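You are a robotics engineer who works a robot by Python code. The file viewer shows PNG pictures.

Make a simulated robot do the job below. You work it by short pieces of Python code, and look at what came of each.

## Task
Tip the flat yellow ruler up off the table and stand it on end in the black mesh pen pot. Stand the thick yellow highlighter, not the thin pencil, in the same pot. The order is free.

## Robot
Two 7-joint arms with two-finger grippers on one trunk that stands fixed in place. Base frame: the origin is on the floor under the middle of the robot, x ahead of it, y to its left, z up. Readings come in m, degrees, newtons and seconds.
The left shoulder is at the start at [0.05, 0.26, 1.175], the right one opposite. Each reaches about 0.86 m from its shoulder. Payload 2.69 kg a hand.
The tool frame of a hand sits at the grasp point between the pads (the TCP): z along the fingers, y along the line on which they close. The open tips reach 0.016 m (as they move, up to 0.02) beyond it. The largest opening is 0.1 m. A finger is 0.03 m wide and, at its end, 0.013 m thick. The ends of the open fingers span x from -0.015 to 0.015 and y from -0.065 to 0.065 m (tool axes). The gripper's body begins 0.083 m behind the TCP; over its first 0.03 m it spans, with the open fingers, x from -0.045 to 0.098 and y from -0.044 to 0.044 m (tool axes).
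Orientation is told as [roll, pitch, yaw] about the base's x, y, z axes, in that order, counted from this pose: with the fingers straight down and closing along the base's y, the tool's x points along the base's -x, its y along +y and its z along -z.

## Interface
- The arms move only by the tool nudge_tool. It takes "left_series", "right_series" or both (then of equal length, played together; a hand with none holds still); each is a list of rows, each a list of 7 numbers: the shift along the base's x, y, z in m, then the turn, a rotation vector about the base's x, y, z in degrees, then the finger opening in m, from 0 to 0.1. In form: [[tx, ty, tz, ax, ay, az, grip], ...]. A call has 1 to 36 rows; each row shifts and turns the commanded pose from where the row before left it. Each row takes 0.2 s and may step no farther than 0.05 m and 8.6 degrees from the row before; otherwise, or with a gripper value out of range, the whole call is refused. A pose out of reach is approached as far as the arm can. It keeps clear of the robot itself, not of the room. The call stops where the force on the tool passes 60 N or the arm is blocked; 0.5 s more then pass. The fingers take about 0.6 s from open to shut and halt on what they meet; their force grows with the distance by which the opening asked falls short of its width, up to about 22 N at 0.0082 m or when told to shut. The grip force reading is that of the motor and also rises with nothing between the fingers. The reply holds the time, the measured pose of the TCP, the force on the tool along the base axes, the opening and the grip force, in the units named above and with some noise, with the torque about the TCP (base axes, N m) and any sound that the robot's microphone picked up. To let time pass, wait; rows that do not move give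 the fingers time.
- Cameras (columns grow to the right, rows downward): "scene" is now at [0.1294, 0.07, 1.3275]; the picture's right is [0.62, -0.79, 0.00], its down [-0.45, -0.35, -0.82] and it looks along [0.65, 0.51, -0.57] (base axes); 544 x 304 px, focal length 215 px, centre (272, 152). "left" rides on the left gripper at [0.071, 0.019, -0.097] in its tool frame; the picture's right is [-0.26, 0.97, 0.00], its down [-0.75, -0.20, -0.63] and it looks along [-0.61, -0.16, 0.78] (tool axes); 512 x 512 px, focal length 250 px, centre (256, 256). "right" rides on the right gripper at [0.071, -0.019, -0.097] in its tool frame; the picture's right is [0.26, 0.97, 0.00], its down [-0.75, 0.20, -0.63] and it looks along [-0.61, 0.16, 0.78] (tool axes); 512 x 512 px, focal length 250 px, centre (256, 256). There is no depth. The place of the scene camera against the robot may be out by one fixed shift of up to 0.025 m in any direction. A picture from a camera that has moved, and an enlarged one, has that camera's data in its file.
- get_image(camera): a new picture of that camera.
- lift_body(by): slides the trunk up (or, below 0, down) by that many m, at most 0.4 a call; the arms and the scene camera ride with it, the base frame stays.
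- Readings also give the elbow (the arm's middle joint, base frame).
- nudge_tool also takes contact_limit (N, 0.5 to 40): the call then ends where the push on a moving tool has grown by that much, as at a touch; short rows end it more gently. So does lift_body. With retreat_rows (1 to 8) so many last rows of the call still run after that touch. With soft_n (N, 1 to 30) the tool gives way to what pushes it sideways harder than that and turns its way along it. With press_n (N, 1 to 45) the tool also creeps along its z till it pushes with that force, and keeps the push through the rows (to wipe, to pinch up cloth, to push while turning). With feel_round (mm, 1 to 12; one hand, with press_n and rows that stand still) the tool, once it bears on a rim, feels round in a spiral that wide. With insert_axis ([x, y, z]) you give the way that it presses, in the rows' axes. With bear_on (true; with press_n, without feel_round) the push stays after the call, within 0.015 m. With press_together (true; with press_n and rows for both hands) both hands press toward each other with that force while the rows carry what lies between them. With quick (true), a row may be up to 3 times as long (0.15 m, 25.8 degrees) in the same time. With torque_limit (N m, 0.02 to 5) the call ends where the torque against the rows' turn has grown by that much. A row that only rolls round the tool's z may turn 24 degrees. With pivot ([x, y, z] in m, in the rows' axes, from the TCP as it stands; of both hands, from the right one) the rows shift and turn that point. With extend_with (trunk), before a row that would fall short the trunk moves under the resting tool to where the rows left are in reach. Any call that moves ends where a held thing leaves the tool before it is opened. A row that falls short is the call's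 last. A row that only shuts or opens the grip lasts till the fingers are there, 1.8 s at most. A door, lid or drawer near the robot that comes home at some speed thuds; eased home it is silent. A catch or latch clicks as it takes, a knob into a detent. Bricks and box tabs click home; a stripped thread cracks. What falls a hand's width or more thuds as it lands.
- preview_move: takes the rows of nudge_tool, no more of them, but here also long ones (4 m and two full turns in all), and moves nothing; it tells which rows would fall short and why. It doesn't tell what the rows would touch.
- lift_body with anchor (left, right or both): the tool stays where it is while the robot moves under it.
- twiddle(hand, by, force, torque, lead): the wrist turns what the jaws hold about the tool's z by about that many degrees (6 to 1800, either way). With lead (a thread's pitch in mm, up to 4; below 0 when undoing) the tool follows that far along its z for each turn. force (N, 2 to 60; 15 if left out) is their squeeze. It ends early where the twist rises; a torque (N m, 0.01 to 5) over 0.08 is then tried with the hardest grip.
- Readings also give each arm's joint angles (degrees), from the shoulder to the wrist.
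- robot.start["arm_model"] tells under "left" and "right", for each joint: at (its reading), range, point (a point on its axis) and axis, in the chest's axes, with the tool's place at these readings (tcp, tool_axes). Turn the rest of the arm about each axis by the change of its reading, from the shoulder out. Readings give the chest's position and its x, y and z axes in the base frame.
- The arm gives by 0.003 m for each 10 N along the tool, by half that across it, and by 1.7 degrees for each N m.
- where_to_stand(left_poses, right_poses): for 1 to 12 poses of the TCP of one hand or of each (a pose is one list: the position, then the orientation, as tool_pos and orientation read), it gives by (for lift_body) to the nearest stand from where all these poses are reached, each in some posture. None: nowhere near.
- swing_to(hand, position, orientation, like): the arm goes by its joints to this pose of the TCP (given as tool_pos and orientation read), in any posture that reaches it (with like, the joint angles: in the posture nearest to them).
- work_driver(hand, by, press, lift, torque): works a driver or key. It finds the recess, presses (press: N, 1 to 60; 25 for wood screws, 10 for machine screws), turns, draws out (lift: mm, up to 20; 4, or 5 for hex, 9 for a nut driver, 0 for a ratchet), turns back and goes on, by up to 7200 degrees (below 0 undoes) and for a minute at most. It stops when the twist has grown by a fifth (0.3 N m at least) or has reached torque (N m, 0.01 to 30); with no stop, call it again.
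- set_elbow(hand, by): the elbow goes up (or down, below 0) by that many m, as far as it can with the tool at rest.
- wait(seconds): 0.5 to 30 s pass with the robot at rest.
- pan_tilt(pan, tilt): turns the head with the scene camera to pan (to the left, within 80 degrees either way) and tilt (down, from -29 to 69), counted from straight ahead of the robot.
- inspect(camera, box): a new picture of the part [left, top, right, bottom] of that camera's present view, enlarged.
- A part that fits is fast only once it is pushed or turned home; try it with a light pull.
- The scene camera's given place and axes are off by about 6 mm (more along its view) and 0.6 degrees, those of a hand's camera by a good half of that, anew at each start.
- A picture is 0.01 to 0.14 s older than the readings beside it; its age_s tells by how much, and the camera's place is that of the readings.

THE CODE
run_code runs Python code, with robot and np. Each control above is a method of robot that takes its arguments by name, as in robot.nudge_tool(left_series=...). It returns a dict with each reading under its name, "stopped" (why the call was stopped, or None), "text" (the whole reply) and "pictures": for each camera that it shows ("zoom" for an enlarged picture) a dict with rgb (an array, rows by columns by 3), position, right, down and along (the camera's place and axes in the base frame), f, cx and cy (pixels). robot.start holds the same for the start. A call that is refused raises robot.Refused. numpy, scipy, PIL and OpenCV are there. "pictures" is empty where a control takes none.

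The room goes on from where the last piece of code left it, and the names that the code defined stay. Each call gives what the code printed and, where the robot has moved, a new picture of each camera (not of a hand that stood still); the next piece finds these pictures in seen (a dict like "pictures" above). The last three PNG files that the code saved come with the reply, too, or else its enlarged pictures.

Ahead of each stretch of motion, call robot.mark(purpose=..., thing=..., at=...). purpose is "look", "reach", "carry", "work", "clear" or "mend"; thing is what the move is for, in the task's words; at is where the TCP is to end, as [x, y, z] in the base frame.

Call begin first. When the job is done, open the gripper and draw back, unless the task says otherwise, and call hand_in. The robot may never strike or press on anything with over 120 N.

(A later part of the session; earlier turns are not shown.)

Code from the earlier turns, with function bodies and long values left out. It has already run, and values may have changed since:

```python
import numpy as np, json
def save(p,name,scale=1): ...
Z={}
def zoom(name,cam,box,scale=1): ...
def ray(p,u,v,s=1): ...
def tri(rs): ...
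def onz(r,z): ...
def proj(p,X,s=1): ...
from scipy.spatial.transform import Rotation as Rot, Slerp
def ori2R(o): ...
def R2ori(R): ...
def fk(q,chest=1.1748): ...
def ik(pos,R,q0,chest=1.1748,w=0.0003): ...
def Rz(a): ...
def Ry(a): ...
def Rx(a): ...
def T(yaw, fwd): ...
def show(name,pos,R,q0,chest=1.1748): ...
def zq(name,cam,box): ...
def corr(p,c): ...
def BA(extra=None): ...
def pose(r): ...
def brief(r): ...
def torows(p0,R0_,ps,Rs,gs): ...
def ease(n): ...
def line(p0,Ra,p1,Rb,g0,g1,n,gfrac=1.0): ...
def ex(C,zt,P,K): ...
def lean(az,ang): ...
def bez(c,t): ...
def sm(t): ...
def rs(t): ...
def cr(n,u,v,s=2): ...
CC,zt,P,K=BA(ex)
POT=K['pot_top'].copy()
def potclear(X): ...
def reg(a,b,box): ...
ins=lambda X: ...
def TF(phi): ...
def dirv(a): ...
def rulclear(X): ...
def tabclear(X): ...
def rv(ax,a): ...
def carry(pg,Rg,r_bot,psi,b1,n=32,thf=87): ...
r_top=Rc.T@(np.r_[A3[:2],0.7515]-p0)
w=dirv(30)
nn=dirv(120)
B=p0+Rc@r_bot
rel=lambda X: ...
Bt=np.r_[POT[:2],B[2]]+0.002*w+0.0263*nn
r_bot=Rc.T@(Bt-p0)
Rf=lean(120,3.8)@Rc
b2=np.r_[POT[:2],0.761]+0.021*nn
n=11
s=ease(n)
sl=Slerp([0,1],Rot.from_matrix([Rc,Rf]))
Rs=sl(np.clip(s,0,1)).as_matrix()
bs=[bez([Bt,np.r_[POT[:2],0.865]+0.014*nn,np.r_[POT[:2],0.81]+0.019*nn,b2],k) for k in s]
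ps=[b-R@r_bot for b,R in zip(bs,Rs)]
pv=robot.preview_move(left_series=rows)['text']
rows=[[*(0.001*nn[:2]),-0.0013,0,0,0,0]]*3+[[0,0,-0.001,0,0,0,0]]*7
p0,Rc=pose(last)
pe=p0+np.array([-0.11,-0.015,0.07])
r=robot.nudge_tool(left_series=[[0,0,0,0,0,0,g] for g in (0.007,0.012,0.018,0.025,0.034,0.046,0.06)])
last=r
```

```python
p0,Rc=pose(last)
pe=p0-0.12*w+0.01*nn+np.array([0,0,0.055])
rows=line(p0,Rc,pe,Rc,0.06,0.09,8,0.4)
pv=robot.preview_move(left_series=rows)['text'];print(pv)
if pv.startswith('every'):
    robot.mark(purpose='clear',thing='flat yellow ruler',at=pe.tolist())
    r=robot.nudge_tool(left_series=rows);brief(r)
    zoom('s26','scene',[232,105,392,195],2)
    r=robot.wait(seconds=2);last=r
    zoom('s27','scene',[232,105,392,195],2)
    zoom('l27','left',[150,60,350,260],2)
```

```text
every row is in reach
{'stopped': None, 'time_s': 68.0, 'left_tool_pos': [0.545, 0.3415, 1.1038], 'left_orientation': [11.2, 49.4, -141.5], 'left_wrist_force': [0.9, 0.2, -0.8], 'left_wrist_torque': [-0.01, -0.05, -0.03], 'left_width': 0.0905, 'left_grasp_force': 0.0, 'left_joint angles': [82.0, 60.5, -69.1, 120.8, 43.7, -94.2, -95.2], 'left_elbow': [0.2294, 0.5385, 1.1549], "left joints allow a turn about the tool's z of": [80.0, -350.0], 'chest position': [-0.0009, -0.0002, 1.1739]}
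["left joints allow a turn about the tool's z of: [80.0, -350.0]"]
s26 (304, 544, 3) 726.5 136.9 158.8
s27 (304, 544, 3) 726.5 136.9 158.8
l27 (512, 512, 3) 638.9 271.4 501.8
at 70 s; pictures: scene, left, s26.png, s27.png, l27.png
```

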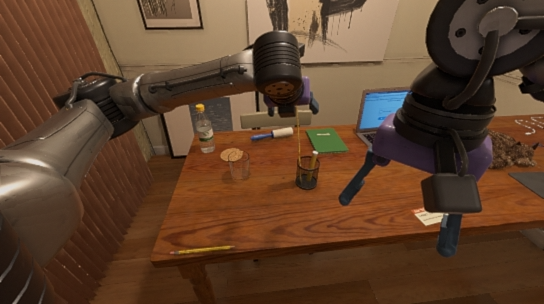

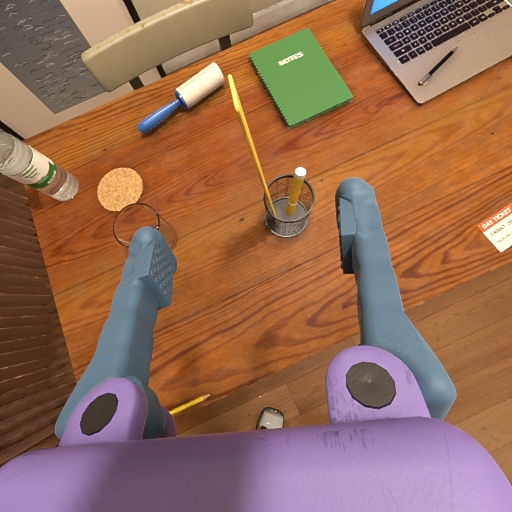

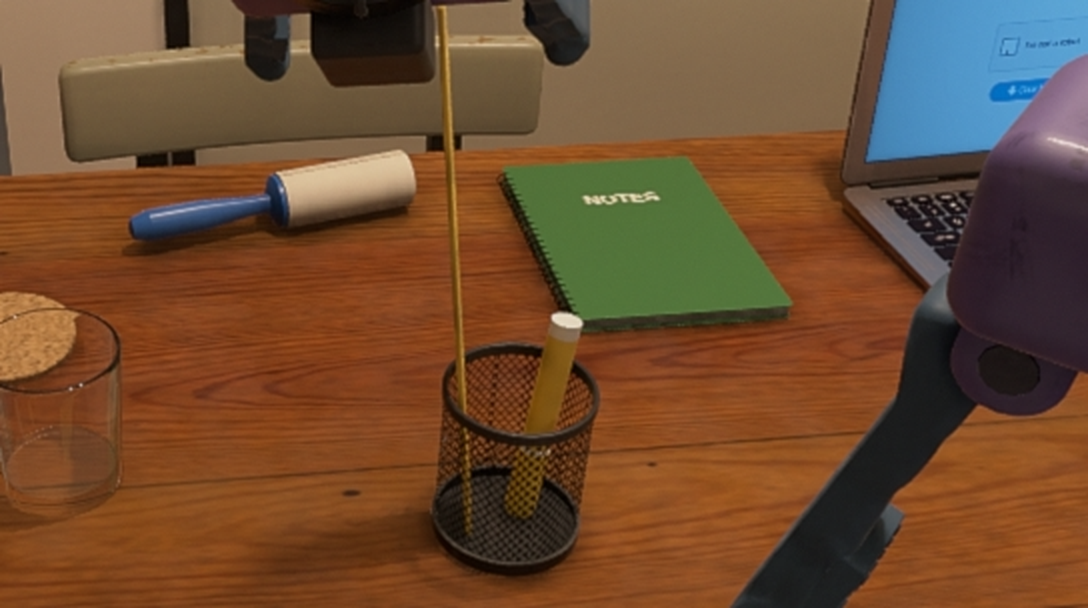

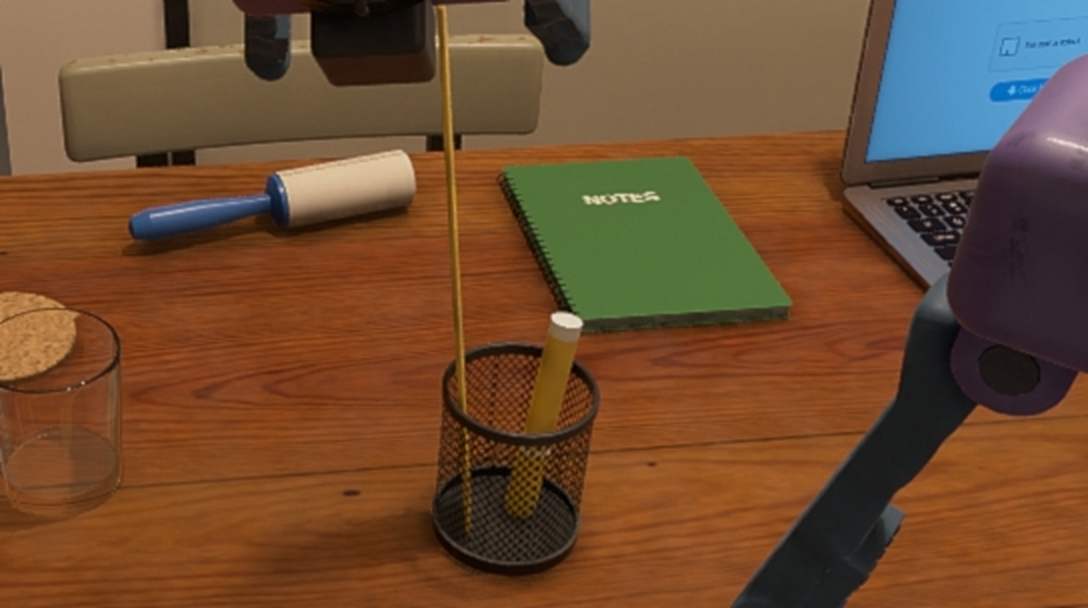

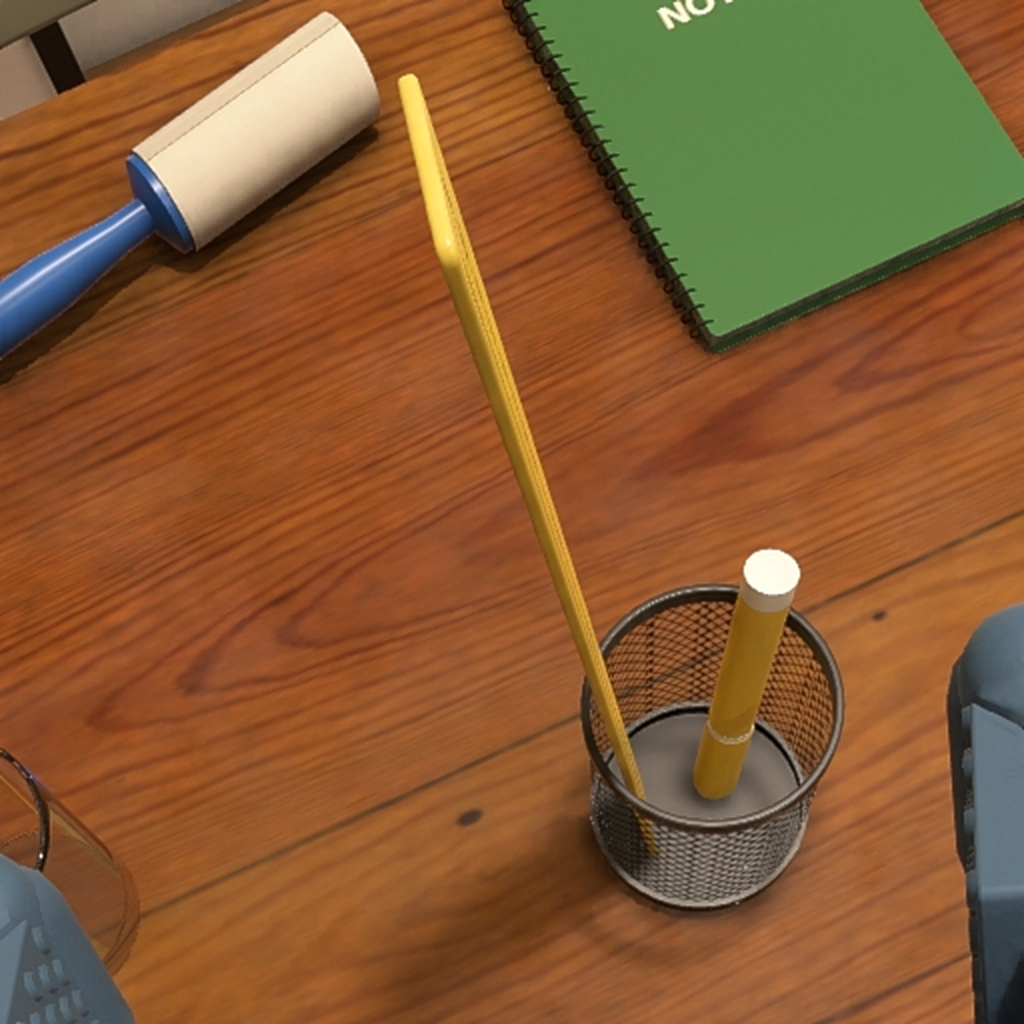

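Request:
hand_in()

```text
Handed in.
```

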